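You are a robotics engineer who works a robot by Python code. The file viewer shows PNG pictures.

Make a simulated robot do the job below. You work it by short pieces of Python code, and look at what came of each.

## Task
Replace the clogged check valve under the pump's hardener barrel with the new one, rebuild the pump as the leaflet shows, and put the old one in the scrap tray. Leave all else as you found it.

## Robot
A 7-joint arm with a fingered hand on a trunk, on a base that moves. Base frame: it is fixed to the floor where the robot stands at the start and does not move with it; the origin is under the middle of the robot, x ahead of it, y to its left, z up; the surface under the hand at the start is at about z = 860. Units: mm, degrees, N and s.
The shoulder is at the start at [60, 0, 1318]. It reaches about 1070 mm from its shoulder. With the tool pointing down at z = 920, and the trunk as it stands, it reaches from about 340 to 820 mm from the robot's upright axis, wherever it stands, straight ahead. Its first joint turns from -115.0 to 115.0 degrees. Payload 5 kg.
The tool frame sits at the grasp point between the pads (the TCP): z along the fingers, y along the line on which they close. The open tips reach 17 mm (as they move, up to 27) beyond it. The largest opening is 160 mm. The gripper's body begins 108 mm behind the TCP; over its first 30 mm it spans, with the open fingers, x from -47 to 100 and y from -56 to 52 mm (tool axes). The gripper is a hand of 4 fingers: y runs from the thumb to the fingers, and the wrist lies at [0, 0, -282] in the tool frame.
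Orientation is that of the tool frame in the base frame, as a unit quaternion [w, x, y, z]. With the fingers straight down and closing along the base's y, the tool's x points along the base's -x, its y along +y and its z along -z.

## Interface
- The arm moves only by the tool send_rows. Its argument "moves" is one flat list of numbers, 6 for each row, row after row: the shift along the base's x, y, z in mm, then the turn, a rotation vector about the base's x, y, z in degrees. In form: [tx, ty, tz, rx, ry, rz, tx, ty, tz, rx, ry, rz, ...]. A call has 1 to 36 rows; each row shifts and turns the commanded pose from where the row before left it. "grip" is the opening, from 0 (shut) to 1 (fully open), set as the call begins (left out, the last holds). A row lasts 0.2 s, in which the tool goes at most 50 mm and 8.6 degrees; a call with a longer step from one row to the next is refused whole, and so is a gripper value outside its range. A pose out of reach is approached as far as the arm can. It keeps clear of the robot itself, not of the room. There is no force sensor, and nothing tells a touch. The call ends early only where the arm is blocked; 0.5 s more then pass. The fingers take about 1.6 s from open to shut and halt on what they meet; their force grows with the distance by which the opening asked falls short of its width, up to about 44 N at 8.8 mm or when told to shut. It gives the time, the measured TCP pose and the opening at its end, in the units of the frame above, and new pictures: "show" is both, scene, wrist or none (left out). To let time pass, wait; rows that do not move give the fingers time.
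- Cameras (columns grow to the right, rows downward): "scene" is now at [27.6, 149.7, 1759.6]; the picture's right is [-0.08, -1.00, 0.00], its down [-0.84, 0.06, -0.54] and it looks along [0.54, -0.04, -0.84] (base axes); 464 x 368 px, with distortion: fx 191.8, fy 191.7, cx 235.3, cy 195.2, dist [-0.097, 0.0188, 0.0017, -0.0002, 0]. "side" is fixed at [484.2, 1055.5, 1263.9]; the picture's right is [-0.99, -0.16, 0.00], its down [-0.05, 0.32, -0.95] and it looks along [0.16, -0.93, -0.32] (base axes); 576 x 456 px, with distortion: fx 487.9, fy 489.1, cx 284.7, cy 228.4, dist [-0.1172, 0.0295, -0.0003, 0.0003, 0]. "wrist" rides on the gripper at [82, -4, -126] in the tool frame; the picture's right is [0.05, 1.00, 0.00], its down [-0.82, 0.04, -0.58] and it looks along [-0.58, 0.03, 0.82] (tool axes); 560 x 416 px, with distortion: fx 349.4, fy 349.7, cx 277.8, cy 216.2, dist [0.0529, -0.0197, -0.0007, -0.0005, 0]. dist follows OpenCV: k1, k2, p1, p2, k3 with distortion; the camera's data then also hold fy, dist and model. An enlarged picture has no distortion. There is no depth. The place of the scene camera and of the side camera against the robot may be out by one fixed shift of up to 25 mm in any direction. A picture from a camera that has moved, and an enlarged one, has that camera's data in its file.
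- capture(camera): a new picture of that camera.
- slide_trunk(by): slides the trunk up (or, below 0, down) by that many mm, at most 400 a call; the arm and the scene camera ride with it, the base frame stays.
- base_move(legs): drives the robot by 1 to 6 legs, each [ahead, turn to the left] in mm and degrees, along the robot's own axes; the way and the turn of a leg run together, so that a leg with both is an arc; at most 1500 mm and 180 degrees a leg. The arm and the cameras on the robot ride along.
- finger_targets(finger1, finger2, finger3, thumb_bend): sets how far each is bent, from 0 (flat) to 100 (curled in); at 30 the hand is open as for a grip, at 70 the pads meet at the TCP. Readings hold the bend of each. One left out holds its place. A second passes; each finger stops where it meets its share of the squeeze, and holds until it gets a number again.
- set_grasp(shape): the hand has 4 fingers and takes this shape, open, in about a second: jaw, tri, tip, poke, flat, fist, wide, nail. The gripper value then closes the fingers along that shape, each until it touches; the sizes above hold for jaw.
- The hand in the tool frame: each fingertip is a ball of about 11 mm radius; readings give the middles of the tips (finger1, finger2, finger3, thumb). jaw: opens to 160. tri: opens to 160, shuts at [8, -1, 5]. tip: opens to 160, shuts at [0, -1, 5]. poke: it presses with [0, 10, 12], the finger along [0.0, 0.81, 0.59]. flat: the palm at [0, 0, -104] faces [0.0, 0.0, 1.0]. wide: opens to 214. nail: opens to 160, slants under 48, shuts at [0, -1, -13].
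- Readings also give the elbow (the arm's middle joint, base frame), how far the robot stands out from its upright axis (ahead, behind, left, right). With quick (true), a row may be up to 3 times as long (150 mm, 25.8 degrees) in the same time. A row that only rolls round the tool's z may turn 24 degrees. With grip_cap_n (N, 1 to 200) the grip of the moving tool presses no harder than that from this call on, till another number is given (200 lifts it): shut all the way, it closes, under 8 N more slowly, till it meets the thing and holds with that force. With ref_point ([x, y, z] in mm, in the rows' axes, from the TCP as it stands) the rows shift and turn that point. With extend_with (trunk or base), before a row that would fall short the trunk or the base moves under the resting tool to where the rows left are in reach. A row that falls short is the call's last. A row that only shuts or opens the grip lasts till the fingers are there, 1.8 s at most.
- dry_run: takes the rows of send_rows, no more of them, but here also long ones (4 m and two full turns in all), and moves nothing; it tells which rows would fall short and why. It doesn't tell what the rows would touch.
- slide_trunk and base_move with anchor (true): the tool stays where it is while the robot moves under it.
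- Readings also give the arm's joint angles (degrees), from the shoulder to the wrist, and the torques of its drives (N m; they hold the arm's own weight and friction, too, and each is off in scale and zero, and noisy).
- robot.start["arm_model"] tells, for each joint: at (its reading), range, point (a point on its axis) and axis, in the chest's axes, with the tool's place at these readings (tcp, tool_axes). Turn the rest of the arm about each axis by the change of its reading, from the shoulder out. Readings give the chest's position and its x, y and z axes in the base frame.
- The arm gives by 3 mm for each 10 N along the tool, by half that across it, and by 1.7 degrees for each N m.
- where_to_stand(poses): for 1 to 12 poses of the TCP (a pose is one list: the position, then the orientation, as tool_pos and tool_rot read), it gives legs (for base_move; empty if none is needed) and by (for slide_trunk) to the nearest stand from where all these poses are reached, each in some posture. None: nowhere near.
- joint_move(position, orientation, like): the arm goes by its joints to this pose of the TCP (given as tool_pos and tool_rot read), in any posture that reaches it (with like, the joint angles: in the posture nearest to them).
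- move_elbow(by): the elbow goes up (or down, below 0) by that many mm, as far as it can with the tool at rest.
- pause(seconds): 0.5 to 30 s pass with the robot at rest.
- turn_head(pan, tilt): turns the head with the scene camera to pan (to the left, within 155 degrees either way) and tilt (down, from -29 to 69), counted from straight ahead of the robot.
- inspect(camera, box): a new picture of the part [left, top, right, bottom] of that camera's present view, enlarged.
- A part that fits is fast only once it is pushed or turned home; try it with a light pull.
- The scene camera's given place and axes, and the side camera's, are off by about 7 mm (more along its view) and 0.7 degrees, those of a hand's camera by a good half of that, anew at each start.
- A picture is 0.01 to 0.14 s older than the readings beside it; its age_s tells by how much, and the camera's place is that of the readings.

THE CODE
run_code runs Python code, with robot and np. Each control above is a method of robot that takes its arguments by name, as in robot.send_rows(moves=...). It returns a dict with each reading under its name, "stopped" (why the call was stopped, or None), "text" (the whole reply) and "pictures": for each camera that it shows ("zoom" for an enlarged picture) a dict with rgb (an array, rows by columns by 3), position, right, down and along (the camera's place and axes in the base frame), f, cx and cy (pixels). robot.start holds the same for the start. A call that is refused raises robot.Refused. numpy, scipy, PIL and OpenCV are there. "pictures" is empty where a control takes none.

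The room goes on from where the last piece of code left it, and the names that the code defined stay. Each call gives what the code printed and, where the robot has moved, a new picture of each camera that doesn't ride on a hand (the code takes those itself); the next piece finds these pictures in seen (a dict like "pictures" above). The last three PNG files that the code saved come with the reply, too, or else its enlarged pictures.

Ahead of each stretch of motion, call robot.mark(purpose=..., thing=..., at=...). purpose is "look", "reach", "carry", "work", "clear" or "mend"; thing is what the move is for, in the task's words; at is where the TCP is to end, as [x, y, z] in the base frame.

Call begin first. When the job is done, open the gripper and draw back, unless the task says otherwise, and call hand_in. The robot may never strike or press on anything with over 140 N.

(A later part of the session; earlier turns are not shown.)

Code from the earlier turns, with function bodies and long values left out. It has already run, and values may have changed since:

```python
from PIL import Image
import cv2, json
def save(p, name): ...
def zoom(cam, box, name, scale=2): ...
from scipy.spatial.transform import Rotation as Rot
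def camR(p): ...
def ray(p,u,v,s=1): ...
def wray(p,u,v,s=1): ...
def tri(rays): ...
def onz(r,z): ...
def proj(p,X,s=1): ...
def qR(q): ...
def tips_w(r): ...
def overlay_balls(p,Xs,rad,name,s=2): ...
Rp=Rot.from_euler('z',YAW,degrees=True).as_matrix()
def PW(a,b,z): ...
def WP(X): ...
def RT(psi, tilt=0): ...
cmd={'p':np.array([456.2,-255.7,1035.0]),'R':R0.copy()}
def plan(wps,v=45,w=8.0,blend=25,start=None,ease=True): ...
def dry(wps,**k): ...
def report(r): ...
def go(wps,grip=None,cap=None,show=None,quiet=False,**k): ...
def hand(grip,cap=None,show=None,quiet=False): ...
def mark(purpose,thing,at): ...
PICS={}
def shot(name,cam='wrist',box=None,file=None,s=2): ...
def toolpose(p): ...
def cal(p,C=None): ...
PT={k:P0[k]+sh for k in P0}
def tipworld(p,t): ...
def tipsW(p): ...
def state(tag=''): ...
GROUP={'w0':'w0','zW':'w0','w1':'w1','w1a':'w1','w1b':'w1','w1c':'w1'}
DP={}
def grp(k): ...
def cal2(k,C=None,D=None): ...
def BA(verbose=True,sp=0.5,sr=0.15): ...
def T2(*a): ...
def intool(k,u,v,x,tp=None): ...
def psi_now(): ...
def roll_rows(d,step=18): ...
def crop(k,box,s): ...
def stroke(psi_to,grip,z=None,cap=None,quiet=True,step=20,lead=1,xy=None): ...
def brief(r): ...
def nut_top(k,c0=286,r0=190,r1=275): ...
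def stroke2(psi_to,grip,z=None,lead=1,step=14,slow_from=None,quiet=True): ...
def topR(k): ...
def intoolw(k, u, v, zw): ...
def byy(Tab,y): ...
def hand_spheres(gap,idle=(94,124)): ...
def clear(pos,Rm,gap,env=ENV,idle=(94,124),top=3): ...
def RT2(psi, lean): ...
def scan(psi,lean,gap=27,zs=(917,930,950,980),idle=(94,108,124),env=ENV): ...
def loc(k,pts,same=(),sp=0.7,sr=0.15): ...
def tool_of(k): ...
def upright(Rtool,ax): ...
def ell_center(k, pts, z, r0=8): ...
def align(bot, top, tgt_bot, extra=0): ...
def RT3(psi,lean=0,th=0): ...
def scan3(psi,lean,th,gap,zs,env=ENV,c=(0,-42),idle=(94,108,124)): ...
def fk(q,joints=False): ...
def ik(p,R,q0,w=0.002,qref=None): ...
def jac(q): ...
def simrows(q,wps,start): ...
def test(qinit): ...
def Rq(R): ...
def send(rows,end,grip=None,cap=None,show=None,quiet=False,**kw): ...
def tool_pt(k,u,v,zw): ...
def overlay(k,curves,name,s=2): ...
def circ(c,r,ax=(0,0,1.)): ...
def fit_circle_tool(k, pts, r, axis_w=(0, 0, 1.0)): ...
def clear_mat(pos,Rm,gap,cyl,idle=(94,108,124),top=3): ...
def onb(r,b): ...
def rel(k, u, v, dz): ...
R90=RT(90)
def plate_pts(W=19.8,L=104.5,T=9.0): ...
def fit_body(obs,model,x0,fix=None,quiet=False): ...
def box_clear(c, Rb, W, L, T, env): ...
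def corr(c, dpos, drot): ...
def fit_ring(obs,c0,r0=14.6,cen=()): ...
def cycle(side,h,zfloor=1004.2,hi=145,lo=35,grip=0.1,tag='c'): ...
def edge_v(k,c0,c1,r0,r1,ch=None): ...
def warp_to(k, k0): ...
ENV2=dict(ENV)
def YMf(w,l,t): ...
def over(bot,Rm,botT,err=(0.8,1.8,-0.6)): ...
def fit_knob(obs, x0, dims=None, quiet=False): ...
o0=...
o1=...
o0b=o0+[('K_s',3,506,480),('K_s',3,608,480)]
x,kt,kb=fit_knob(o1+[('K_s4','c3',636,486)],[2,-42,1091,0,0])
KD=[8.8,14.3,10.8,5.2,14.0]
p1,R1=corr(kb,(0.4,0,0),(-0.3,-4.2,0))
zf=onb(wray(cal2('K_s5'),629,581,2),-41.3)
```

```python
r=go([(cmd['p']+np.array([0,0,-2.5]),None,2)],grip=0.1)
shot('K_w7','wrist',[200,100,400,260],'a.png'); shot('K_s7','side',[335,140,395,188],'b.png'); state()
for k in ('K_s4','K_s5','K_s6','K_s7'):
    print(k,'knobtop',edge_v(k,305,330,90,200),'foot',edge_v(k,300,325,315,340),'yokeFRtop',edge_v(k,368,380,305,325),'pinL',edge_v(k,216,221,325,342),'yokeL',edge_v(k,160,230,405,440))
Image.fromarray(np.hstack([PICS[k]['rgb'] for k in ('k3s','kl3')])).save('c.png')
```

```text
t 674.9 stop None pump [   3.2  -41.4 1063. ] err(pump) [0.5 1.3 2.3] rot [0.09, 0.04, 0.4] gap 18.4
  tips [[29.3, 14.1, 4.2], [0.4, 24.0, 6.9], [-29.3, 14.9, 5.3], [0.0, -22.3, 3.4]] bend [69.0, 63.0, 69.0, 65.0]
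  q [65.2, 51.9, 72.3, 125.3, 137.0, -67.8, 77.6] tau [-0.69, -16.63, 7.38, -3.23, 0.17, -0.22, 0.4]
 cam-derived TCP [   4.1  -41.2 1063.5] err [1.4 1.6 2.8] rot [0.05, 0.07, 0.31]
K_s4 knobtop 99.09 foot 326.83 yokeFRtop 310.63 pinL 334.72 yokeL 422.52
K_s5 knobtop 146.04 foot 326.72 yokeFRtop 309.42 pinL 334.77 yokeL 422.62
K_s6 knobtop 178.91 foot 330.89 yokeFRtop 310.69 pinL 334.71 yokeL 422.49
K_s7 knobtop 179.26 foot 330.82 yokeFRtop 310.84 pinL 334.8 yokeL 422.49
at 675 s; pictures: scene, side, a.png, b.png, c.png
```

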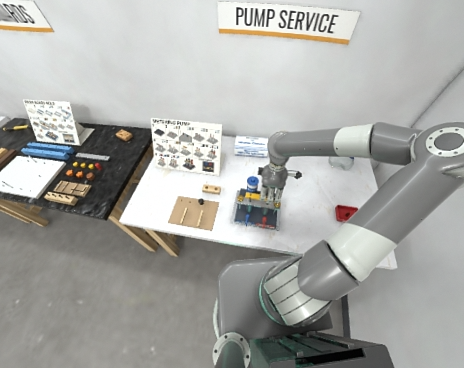

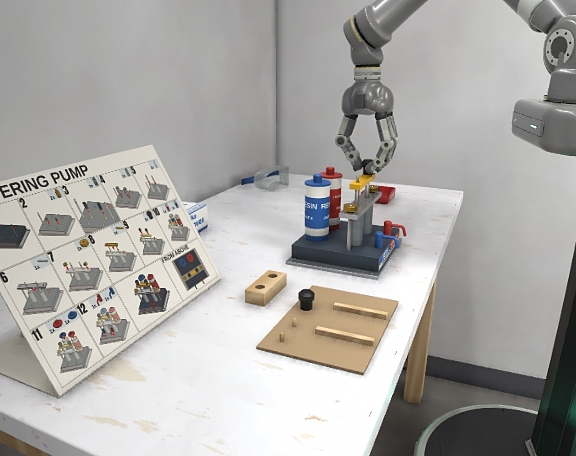

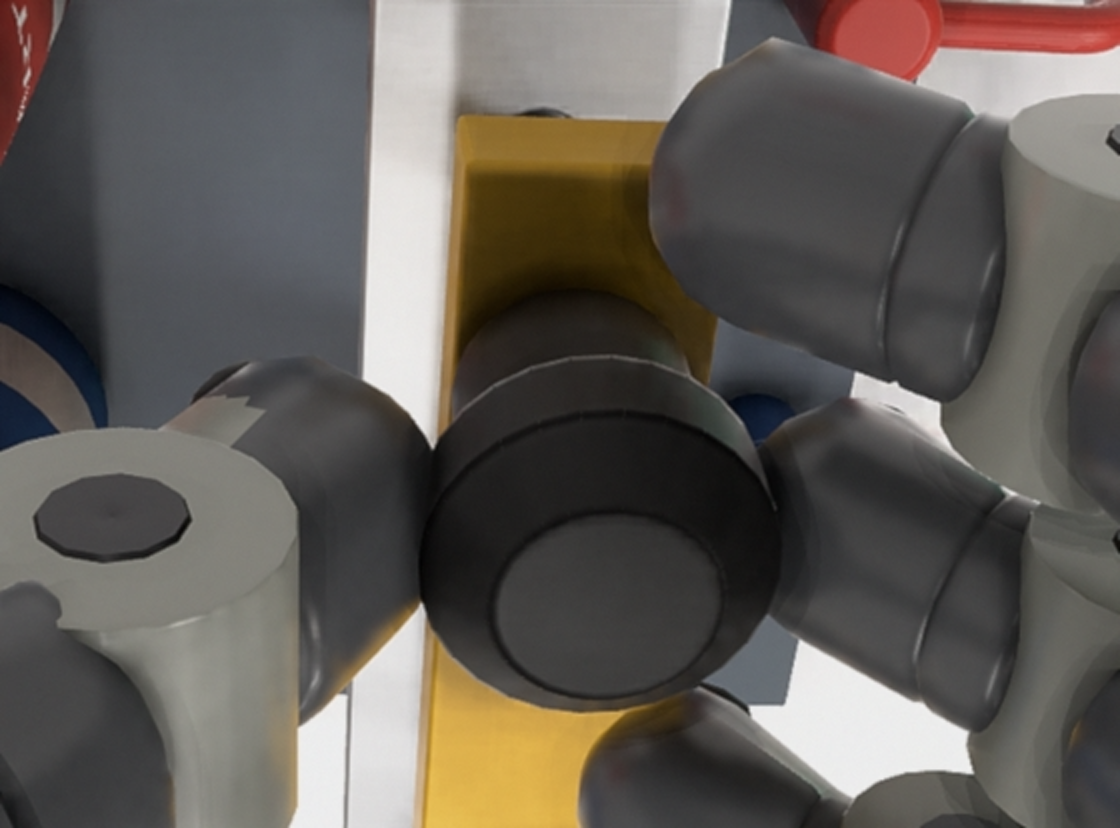

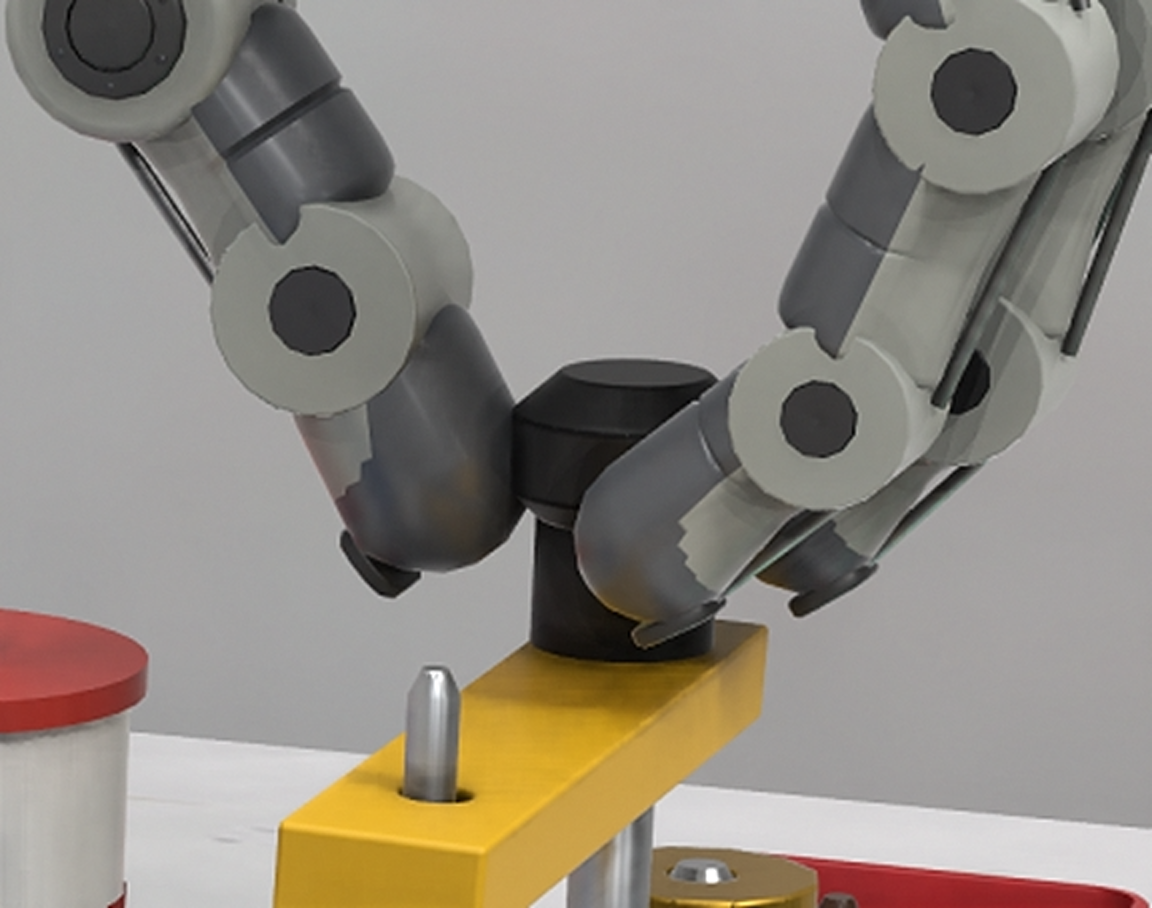

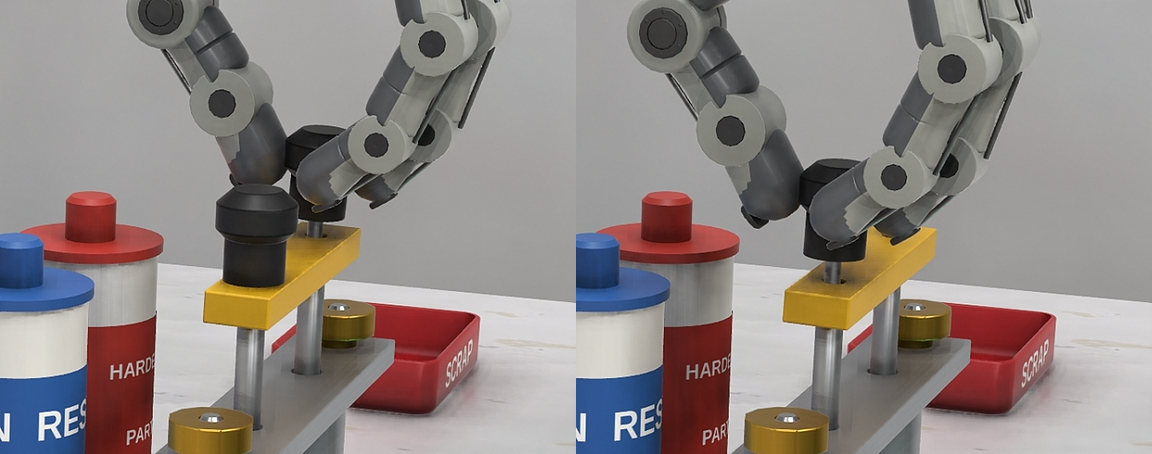

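```python
ENV2.update({'knobR':(0,-41.5,15,1037,1071)})
mark('clear','right black knob',cmd['p']+[0,0,45])
rows0=np.zeros((3,6)); rows0[0,2]=3.0
r=send(rows0,{'p':cmd['p']+[0,0,3.0],'R':cmd['R'].copy()},0.3,None,None,True); print(r['finger_gap'],r['fingertips'])
wps=[(cmd['p']+[0,0,44],R90,25),(PW(10,140,1105),R90),(PW(14.2,300.5,1010),R90),(PW(14.2,300.5,930),R90,25)]
rows,end=plan(wps,blend=[16,60,35]); p=cmd['p'].copy(); cl=[]
for r_ in rows: p=p+r_[:3]; cl.append((np.round(WP(p),0).tolist(),clear(WP(p),R90,48,ENV2,idle=(35,),top=1)))
print([c_[1][0][0] for c_ in cl])
if min(c_[1][0][0] for c_ in cl)>3:
    mark('reach','left black knob',PW(14.2,300.5,892.3))
    r=send(rows,end,0.3,None,None,False)
    shot('L_w','wrist',None,'a.png'); shot('L_s','side',[270,240,370,340],'b.png'); state()
```

```text
45.3 [[30.6, 32.4, 5.5], [-0.1, 34.9, 7.1], [-30.5, 33.5, 6.5], [0.7, -36.3, 3.9]]
[5.8, 19.3, 23.9, 43.7, 44.2, 57.5, 76.4, 87.6, 105.4, 131.7, 145.1, 128.7, 114.0, 107.2]
t 679.2 stop None pump [ 13.8 302.1 930.5] err(pump) [-0.4  1.6  0.5] rot [-0.18, 0.14, 0.22] gap 47.2
  tips [[29.1, 34.0, 6.1], [-0.2, 33.5, 5.1], [-30.1, 34.0, 6.0], [0.7, -36.3, 3.9]] bend [58.0, 58.0, 58.0, 58.0]
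  q [7.8, 70.6, 53.9, 92.9, 129.5, -64.9, 103.8] tau [-0.9, -28.81, 10.26, -2.7, 0.07, -0.06, 0.4]
 cam-derived TCP [ 14.1 302.2 930. ] err [-0.1  1.7 -0. ] rot [-0.32, 0.16, 0.23]
at 679 s; pictures: scene, side, a.png, b.png
```

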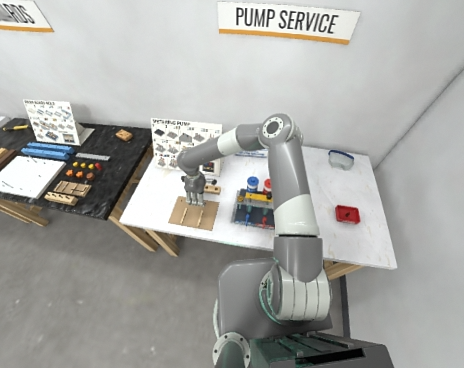

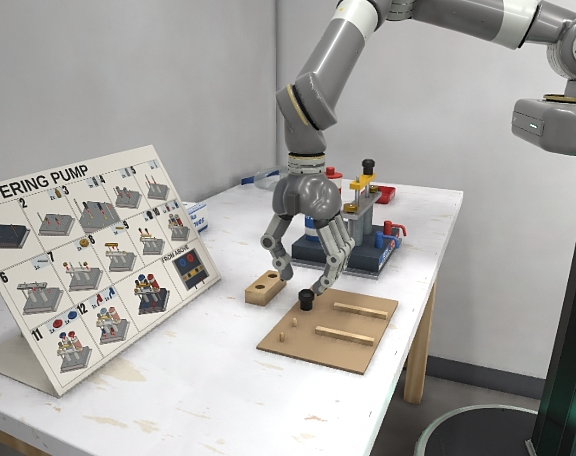

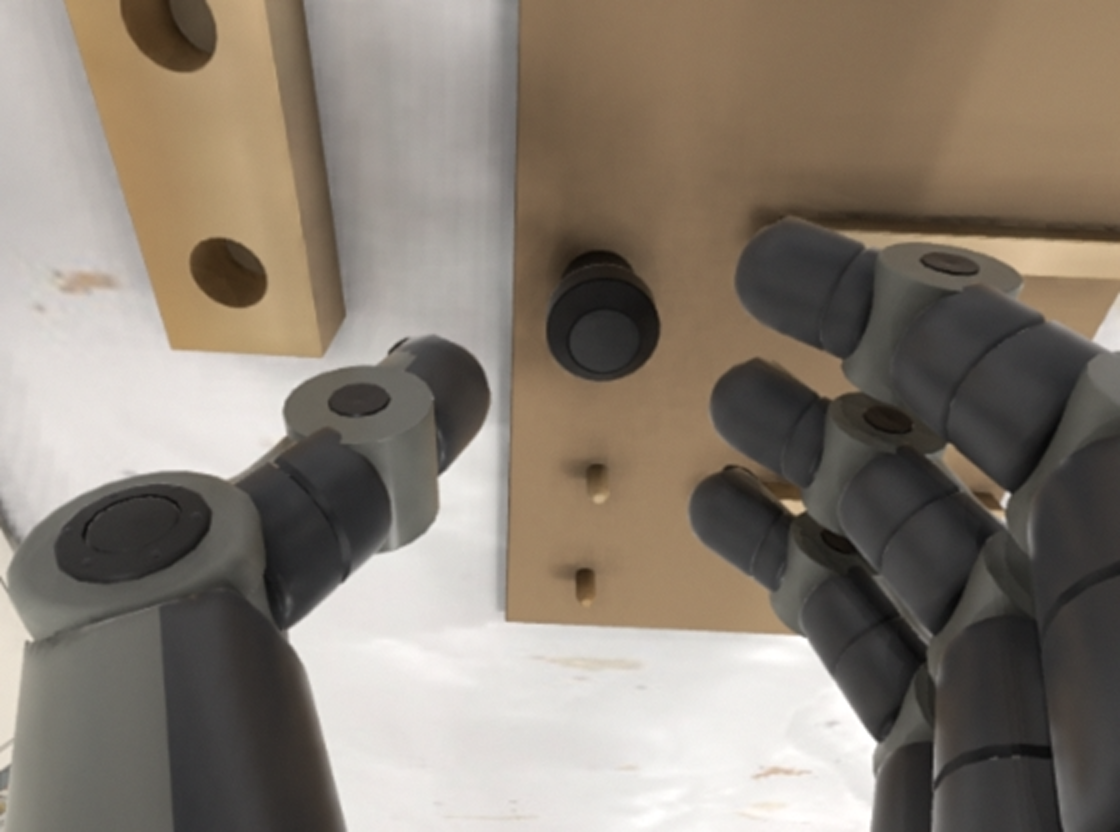

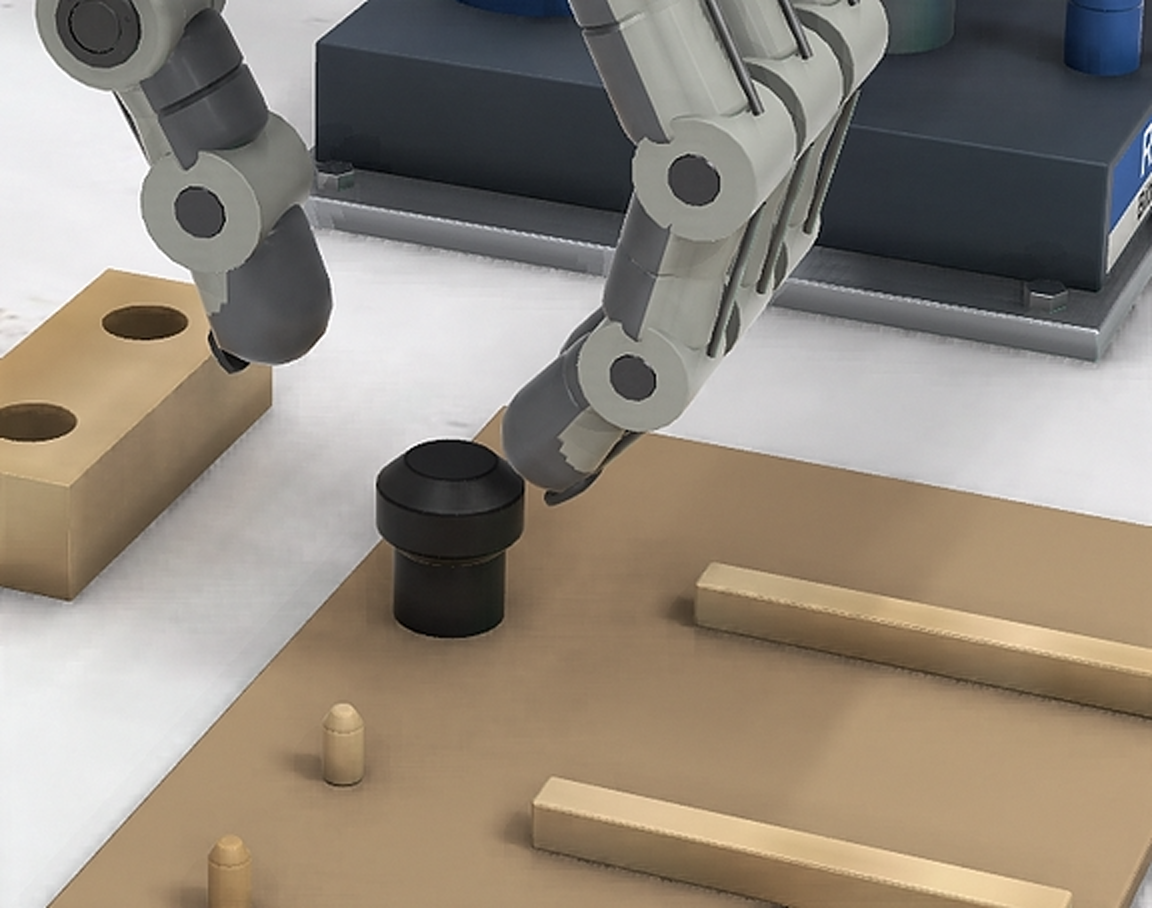

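```python
PT['kLm']=PW(11.1,302.4,899.0)
loc('L_w',[('matBL',506,620),('pegL',585,600),('pegR',598,494),('holeL',228,272),('kLm',604,340)])
tp=toolpose(PICS['L_w'])[0]+DP['L_w'][:3]; err=Rp.T@(tp-cmd['p']); print('true',WP(tp),'err',err)
tg=np.array([14.2,302.6,892.3])-err-np.array([0,0.7,0]); print(tg)
r=go([(PW(tg[0],tg[1],908),R90,14),(PW(*tg),R90,9)],grip=0.3,blend=5)
shot('L_w2','wrist',[200,100,400,260],'a.png'); state()
```

```text
loc L_w [-0.21, 0.93, 1.77] [-0.08, 0.09, -0.11] res [0.06, -0.38, 0.05, 0.01, 0.07, 0.69, -0.23, -0.28, 0.07, 0.19]
true [ 13.9 303.1 931.7] err [-0.3  2.6  1.7]
[ 14.5 299.3 890.6]
t 680.6 stop None pump [ 15.1 302.6 891.3] err(pump) [0.6 3.3 0.7] rot [-0.18, 0.14, 0.22] gap 47.2
  tips [[29.1, 34.0, 6.1], [-0.2, 33.5, 5.1], [-30.1, 34.0, 6.0], [0.7, -36.3, 3.9]] bend [58.0, 58.0, 58.0, 58.0]
  q [6.8, 74.7, 51.9, 91.1, 125.4, -62.4, 103.9] tau [-0.34, -29.31, 9.54, -2.16, 0.08, -0.01, 0.46]
 cam-derived TCP [ 15.5 302.6 889.4] err [ 1.   3.3 -1.2] rot [-0.32, 0.16, 0.08]
at 681 s; pictures: scene, side, a.png
```

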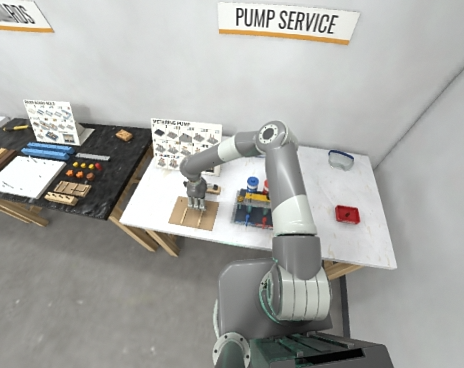

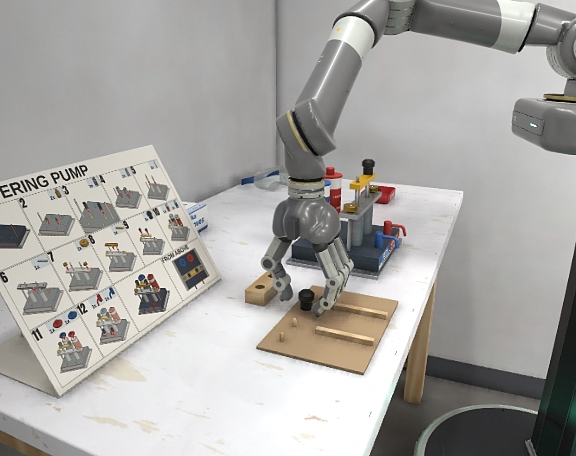

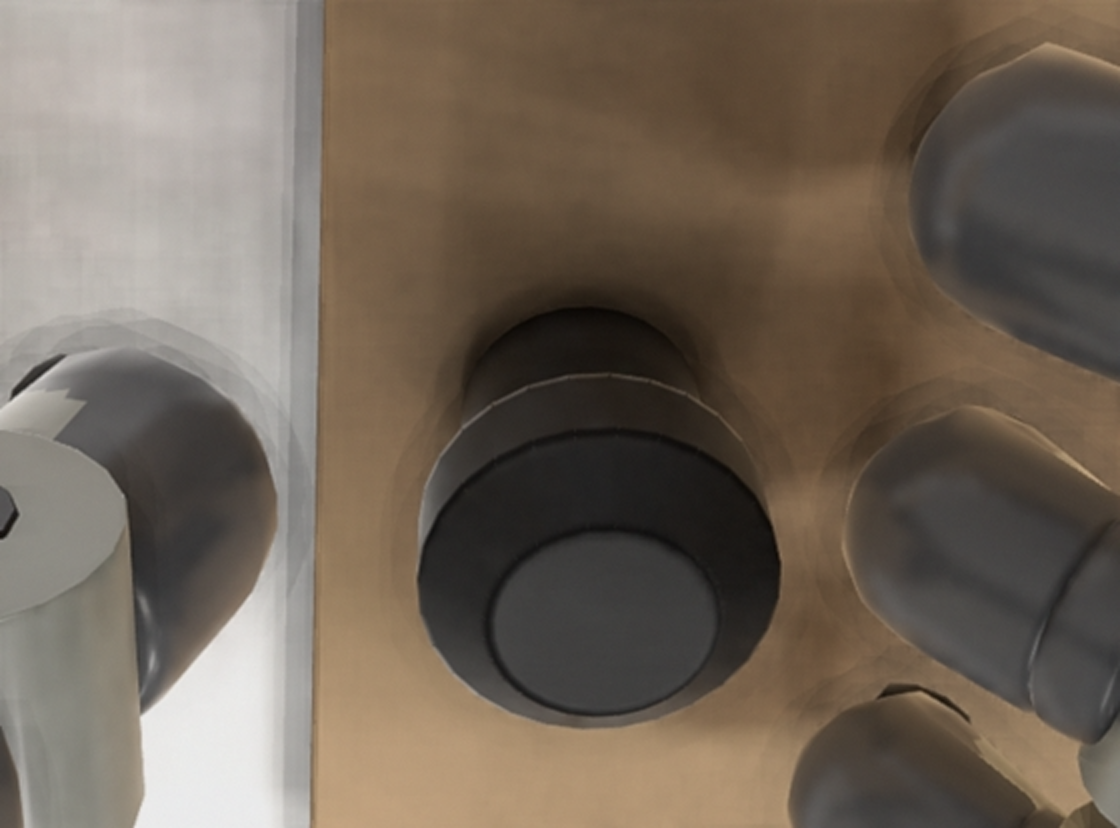

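```python
r=send(np.zeros((4,6)),dict(cmd),0.1,15,None,False)
shot('L_w3','wrist',[200,100,400,260],'a.png'); shot('L_s3','side',[270,260,340,330],'b.png'); state()
```

```text
t 682.3 stop None pump [ 15.4 301.4 890.8] err(pump) [0.9 2.1 0.2] rot [-0.25, 0.05, 0.22] gap 19.9
  tips [[29.7, 13.4, 4.1], [0.2, 26.9, 7.4], [-29.4, 15.5, 3.5], [0.4, -19.2, 3.5]] bend [70.0, 62.0, 69.0, 65.0]
  q [6.9, 74.7, 51.9, 91.2, 125.3, -62.3, 104.0] tau [-0.32, -28.67, 10.57, -2.48, 0.22, -0.16, 0.39]
 cam-derived TCP [ 15.6 300.8 891.1] err [1.2 1.5 0.5] rot [-0.31, 0.16, 0.23]
at 682 s; pictures: scene, side, a.png, b.png
```

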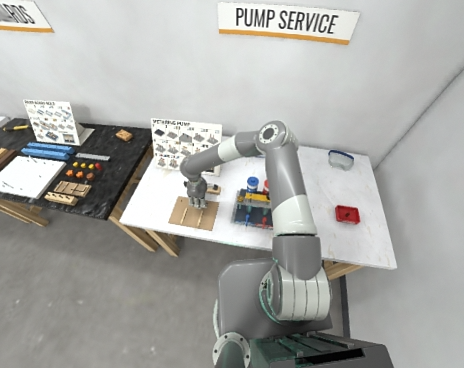

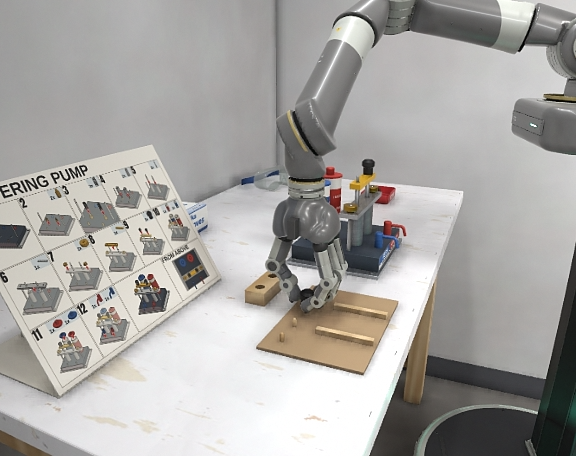

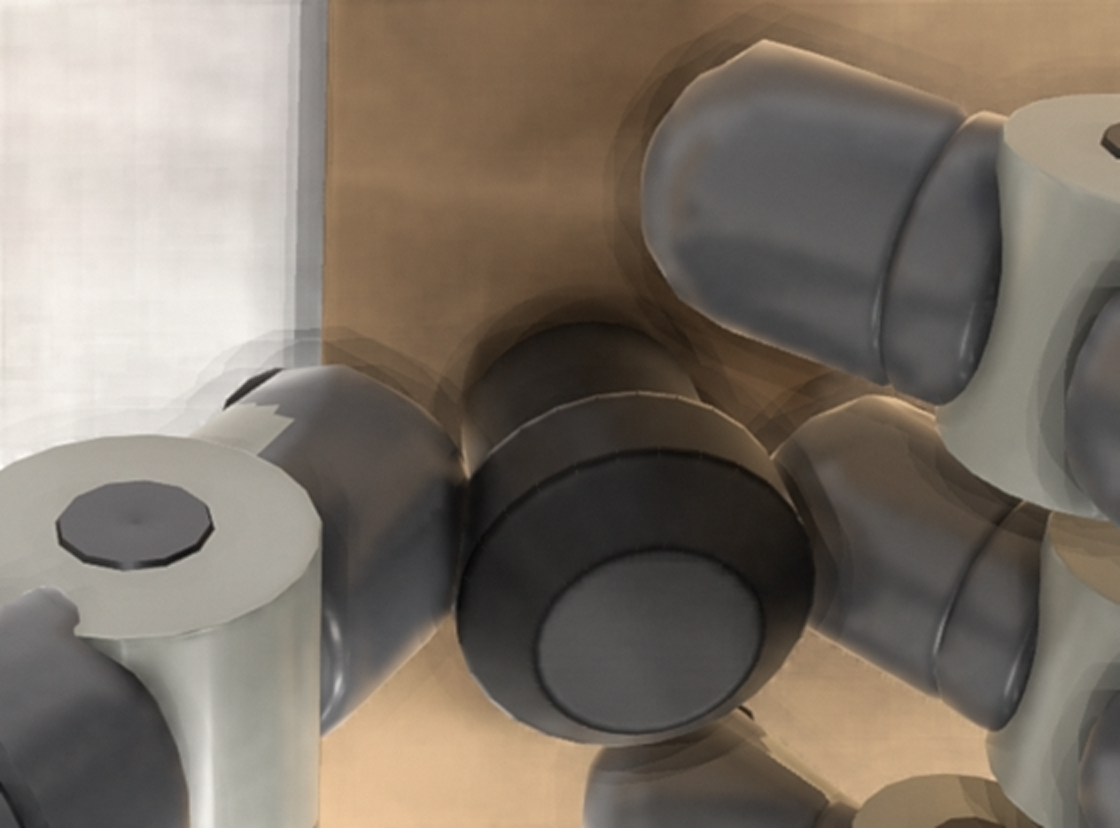

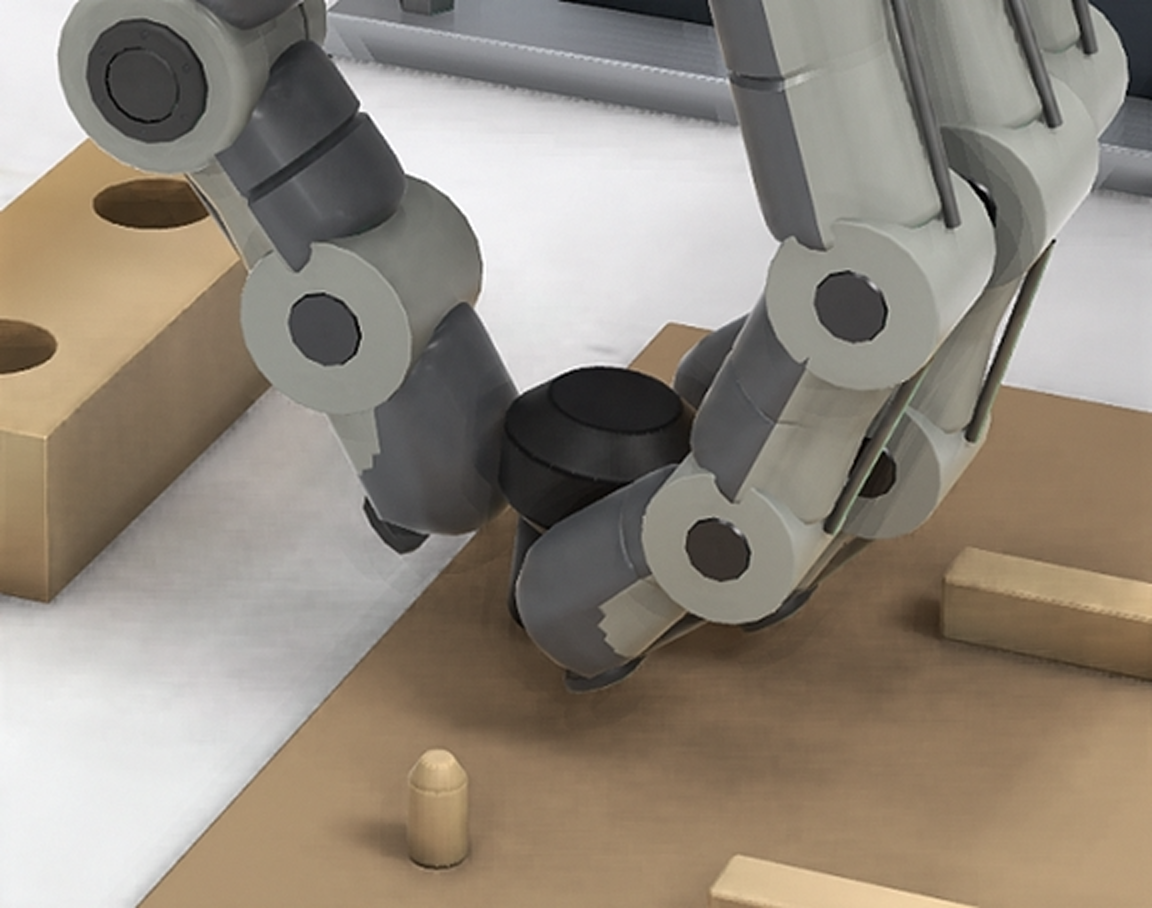

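```python
RK=Rot.from_rotvec(np.radians(Rp@np.array([0,2.5,0.]))).as_matrix()@R90
botT=np.array([-1.5,1.6,25.5])
pK=over((0.3,41.5,1058),RK,botT,err=(0.3,1.8,-0.5)); print(WP(pK))
wps=[(cmd['p']+[0,0,40],R90,20),(PW(12,260,1060),R90),(PW(6,150,1112),RK),(pK+[0,0,27],RK,35),(pK,RK,12)]
rows,end=plan(wps,blend=[15,50,45,14]); p=cmd['p'].copy(); Rm=cmd['R'].copy(); cl=[]
for r_ in rows:
    p=p+r_[:3]; Rm=Rot.from_rotvec(np.radians(r_[3:])).as_matrix()@Rm
    cl.append((np.round(WP(p+Rm@botT),0).tolist(),clear(WP(p),Rm,26,ENV2,idle=(14,),top=1)[0][0]))
print(cl); print(clear(WP(pK+[0,0,-21]),RK,26,ENV2,idle=(14,),top=3))
mark('carry','left black knob',pK+[0,0,-21])
r=send(rows,end,0.1,15,None,False)
shot('L_w4','wrist',[200,100,400,260],'a.png'); shot('L_s4','side',[330,145,390,193],'b.png'); shot('L_wf4','wrist',None,'c.png'); state()
```

```text
[   2.7   38.2 1083.9]
[([13.0, 301.0, 876.0], 90.8), ([13.0, 301.0, 895.0], 100.7), ([12.0, 293.0, 929.0], 115.6), ([12.0, 281.0, 970.0], 124.7), ([11.0, 266.0, 1010.0], 118.4), ([9.0, 238.0, 1043.0], 111.1), ([6.0, 201.0, 1063.0], 97.3), ([4.0, 162.0, 1079.0], 78.8), ([3.0, 126.0, 1085.0], 63.3), ([2.0, 92.0, 1086.0], 48.4), ([1.0, 59.0, 1086.0], 47.4), ([0.0, 40.0, 1075.0], 33.9), ([-0.0, 40.0, 1064.0], 26.2), ([-0.0, 40.0, 1058.0], 21.7)]
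[(6.9, 'pinL', 'f2'), (11.7, 'ykM', 'idle'), (12.0, 'ykL', 'idle')]
t 685.5 stop None pump [   3.8   37.9 1084. ] err(pump) [ 1.1 -0.3  0.1] rot [0.03, -0.21, 0.06] gap 18.9
  tips [[30.5, 12.3, 4.1], [0.3, 25.6, 7.3], [-29.4, 15.5, 3.5], [0.3, -20.3, 4.6]] bend [70.0, 62.0, 69.0, 66.0]
  q [54.4, 50.2, 73.2, 121.9, 141.7, -69.5, 84.9] tau [-0.18, -19.24, 9.4, -4.45, 0.14, -0.07, 0.4]
 cam-derived TCP [   4.3   38.5 1083.1] err [ 1.6  0.3 -0.8] rot [-0.09, -0.11, 0.2]
at 686 s; pictures: scene, side, a.png, b.png, c.png
```

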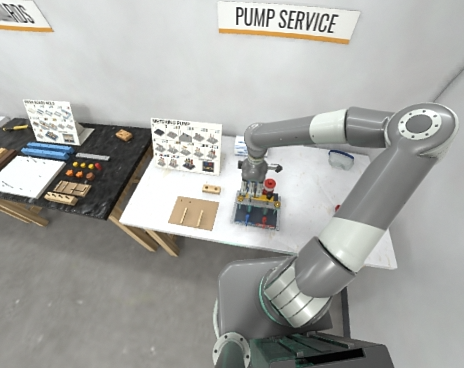

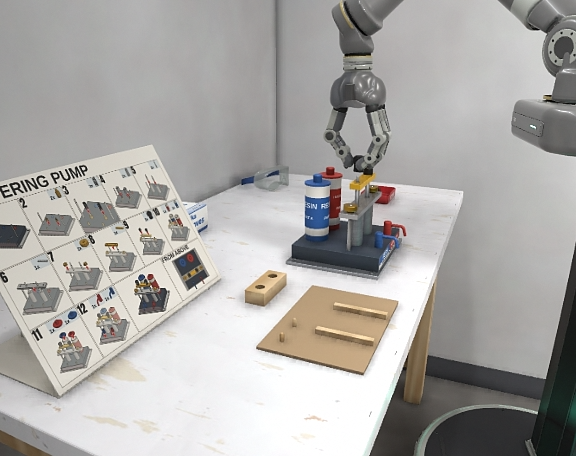

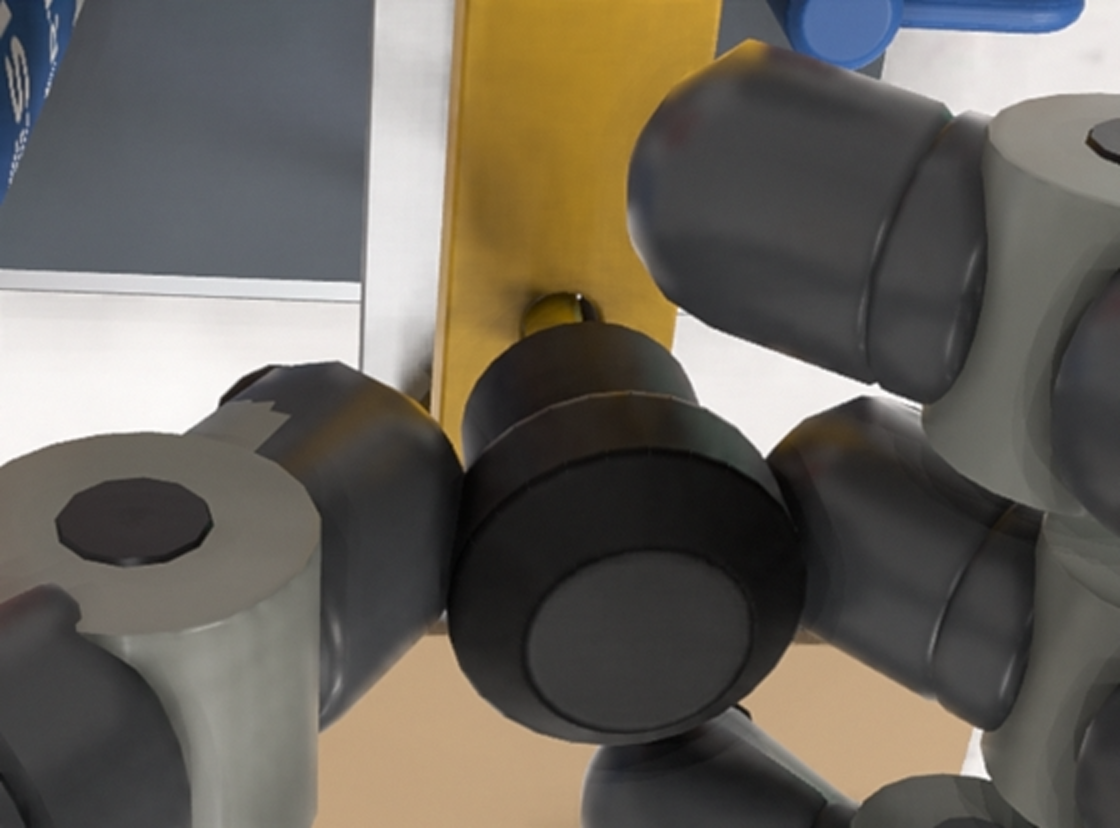

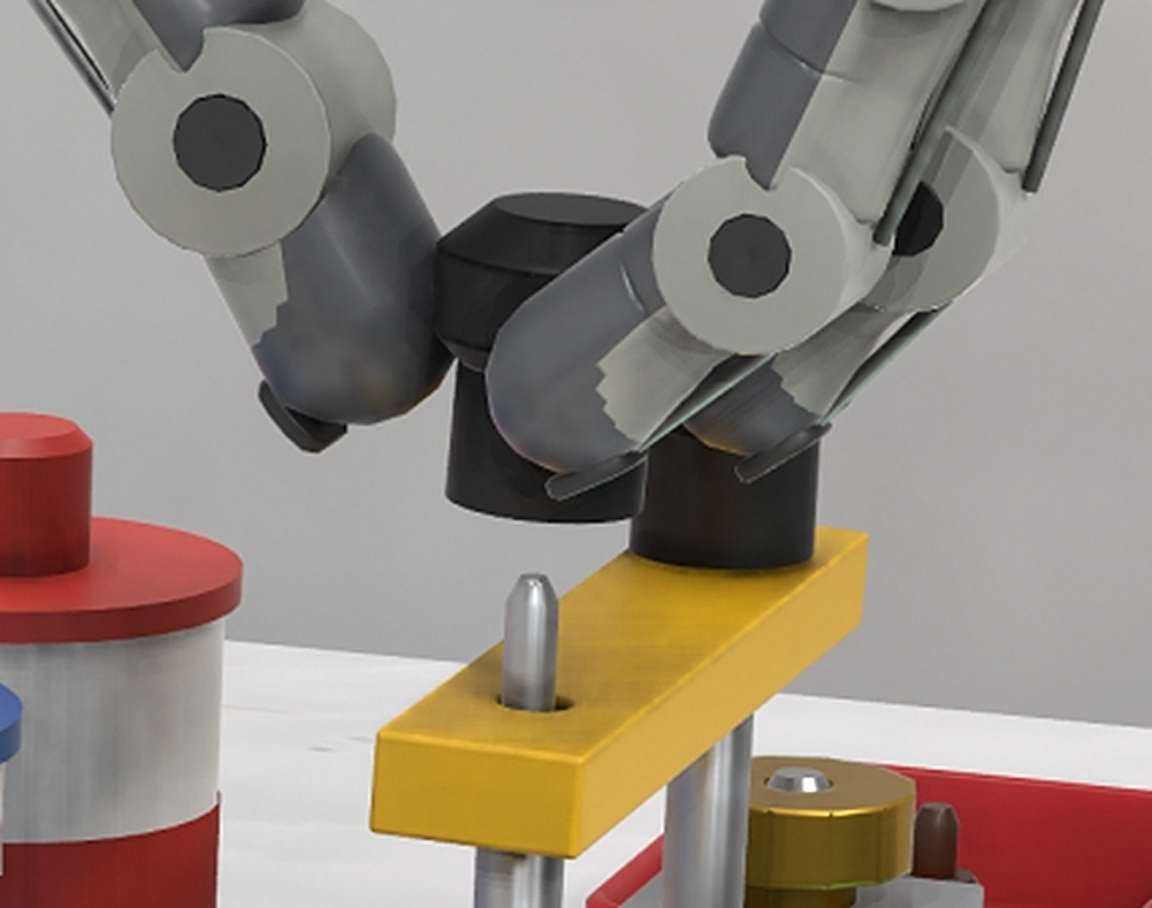

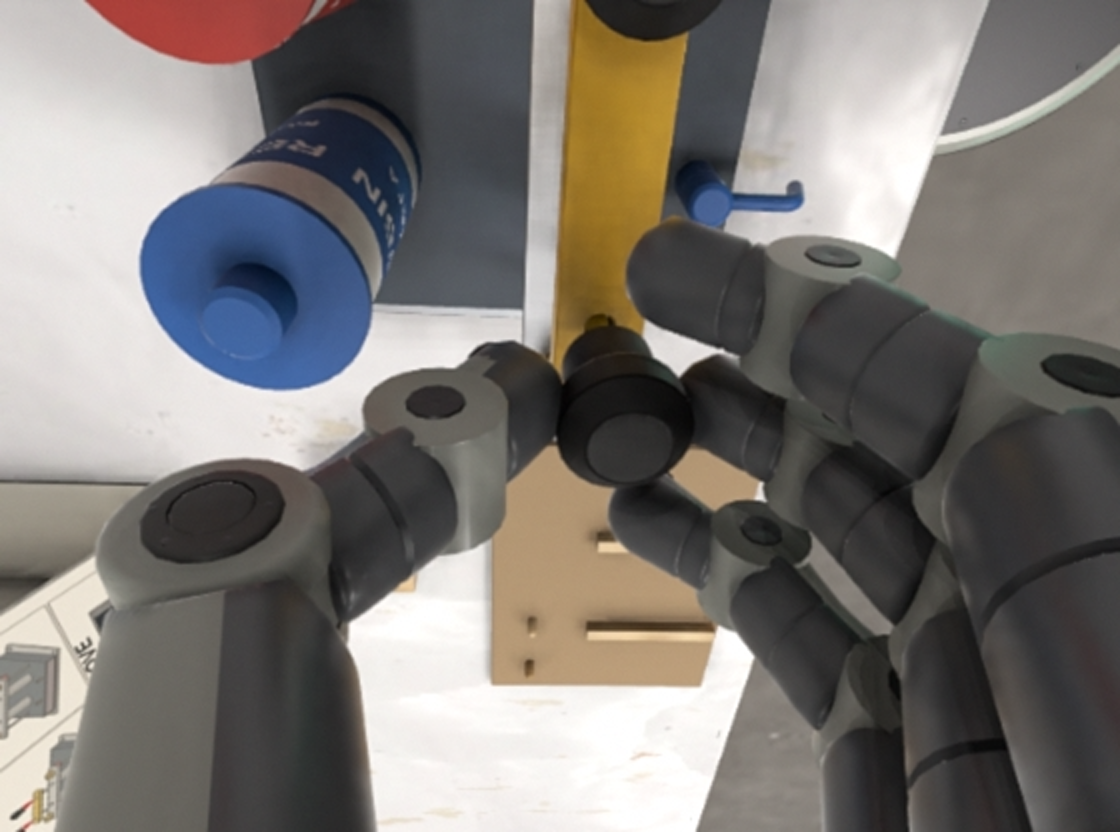

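```python
GROUP['L_wf4']='L_w4'
loc('L_w4',[('spB',844,19),('lidB',241,322,'L_wf4'),('matBL',492,684,'L_wf4'),('matFL',700,685,'L_wf4')],same=('L_wf4',))
o1=[('L_w4','c0',638,640),('L_w4',0,525,640),('L_w4',0,752,632),('L_w4',0,645,550),('L_w4',0,634,731),('L_w4',1,448,602),('L_w4',1,805,590),('L_w4',1,635,448),('L_w4',2,630,392),('L_w4',2,512,428),('L_w4',2,745,428),('L_w4',3,590,322),('L_w4',3,490,362),('L_w4',3,672,356),
    ('L_s4',0,494,205),('L_s4',0,570,193),('L_s4',0,570,225),('L_s4',1,438,245),('L_s4',3,445,495),('L_s4',3,641,505),('L_s4',3,560,522)]
x,kt,kb=fit_knob(o1,[0,41,1091,0,0],KD)
x2,_,_=fit_knob(o1,[0,41,1091,0,0])
print('pin',onb(wray(cal2('L_s4'),533,576,2),41.5),'foot side',onb(wray(cal2('L_s4'),543,502,2),WP(kb)[1]))
```

```text
loc L_w4 [0.42, 0.13, 1.82] [0.01, 0.06, -0.05] res [0.14, -0.26, -0.1, 0.37, -0.28, -0.16, 0.2, 0.2]
knob top [  -1.2   40.6 1093.2] lean [-2.2 -0.3] foot [   0.1   40.8 1059.7] dims [] rms 0.25
knob top [  -1.2   40.9 1093.1] lean [-2.1  0.1] foot [  -0.    40.8 1059.6] dims [ 8.9 14.4 10.8  5.9 14.2] rms 0.23
pin [   0.4   41.5 1051.6] foot side [  -0.1   40.8 1059.8]
at 686 s; pictures: none, as the robot has not moved
```

```python
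p1,R1=corr(kb,(0.6,0.1,0),(0,2.2,0))
r=go([(p1+[0,0,-3],R1,4),(p1+[0,0,-14],R1,5)],grip=0.1,blend=0.5,w=2.5)
shot('L_w5','wrist',[200,100,400,260],'a.png'); shot('L_s5','side',[330,145,390,193],'b.png'); state()
```

```text
t 687.0 stop None pump [   5.3   39.2 1069.3] err(pump) [ 1.   0.9 -0.5] rot [-0.07, -0.3, 0.13] gap 17.9
  tips [[29.9, 12.2, 3.9], [0.3, 25.6, 7.3], [-29.4, 15.5, 3.5], [0.3, -21.5, 3.8]] bend [69.0, 62.0, 69.0, 66.0]
  q [52.6, 52.3, 70.8, 120.0, 142.3, -70.2, 83.9] tau [0.06, -20.11, 9.56, -3.75, 0.2, -0.04, 0.44]
 cam-derived TCP [   6.7   40.1 1070.3] err [2.5 1.8 0.5] rot [0.03, -0.26, 0.18]
at 687 s; pictures: scene, side, a.png, b.png
```

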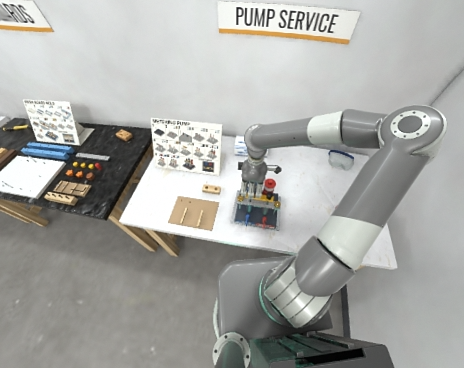

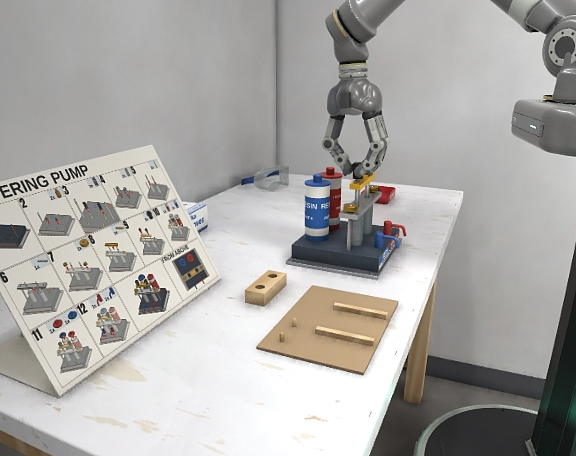

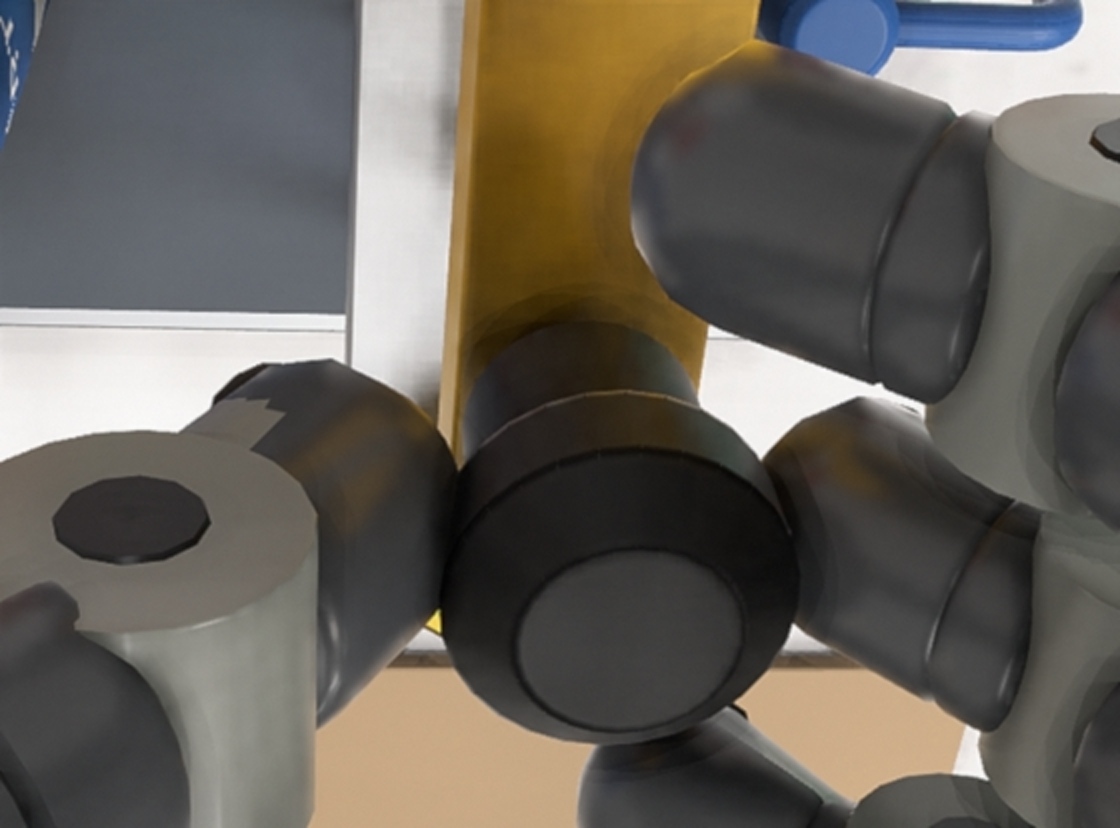

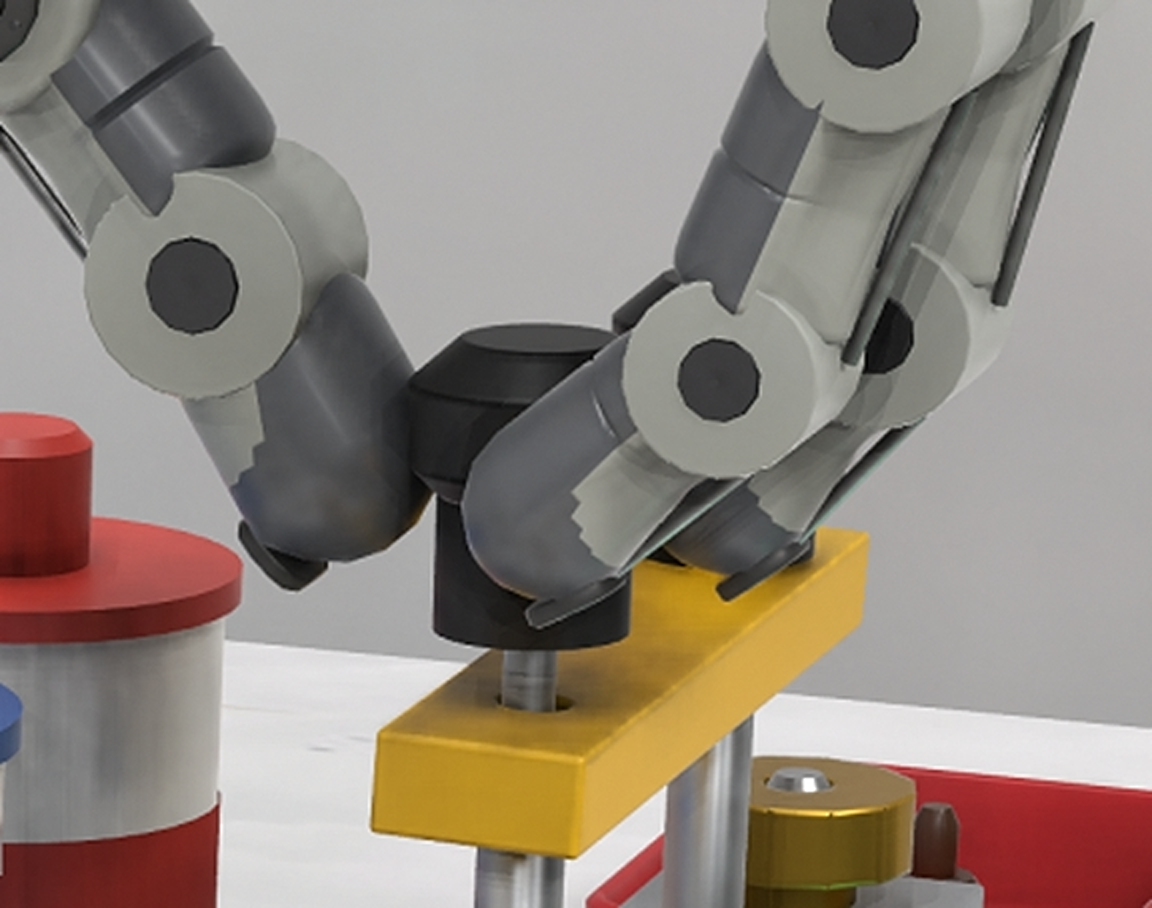

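```python
zf=onb(wray(cal2('L_s5'),532,631,2),41.5); print(zf)
dz=-(zf[2]-1037.3)-3.6
mark('work','left black knob',cmd['p']+[0,0,dz+3.6])
r=go([(cmd['p']+Rp@np.array([-0.7,0,dz]),None,3.5)],grip=0.1)
shot('L_w6','wrist',[200,100,400,260],'a.png'); shot('L_s6','side',[330,145,390,193],'b.png'); state()
Image.fromarray(cv2.resize(np.hstack([warp_to('k2s','L_s6')[140:454,150:450],PICS['L_s6']['rgb'][140:454,150:450]]),None,fx=2,fy=2,interpolation=cv2.INTER_CUBIC)).save('c.png')
```

```text
[   0.2   41.5 1045.3]
t 688.5 stop None pump [   4.2   39.1 1059.5] err(pump) [0.6 0.8 1.3] rot [0.02, -0.37, 0.13] gap 17.2
  tips [[29.6, 13.1, 5.5], [-0.3, 24.7, 6.9], [-30.2, 16.2, 5.4], [0.3, -21.5, 3.8]] bend [69.0, 63.0, 68.0, 66.0]
  q [51.9, 53.0, 69.6, 120.3, 140.7, -69.0, 84.2] tau [-1.02, -19.13, 8.63, -2.94, 0.18, 0.04, 0.44]
 cam-derived TCP [   5.7   39.8 1059.6] err [2.1 1.5 1.4] rot [-0.01, -0.13, 0.33]
at 688 s; pictures: scene, side, a.png, b.png, c.png
```

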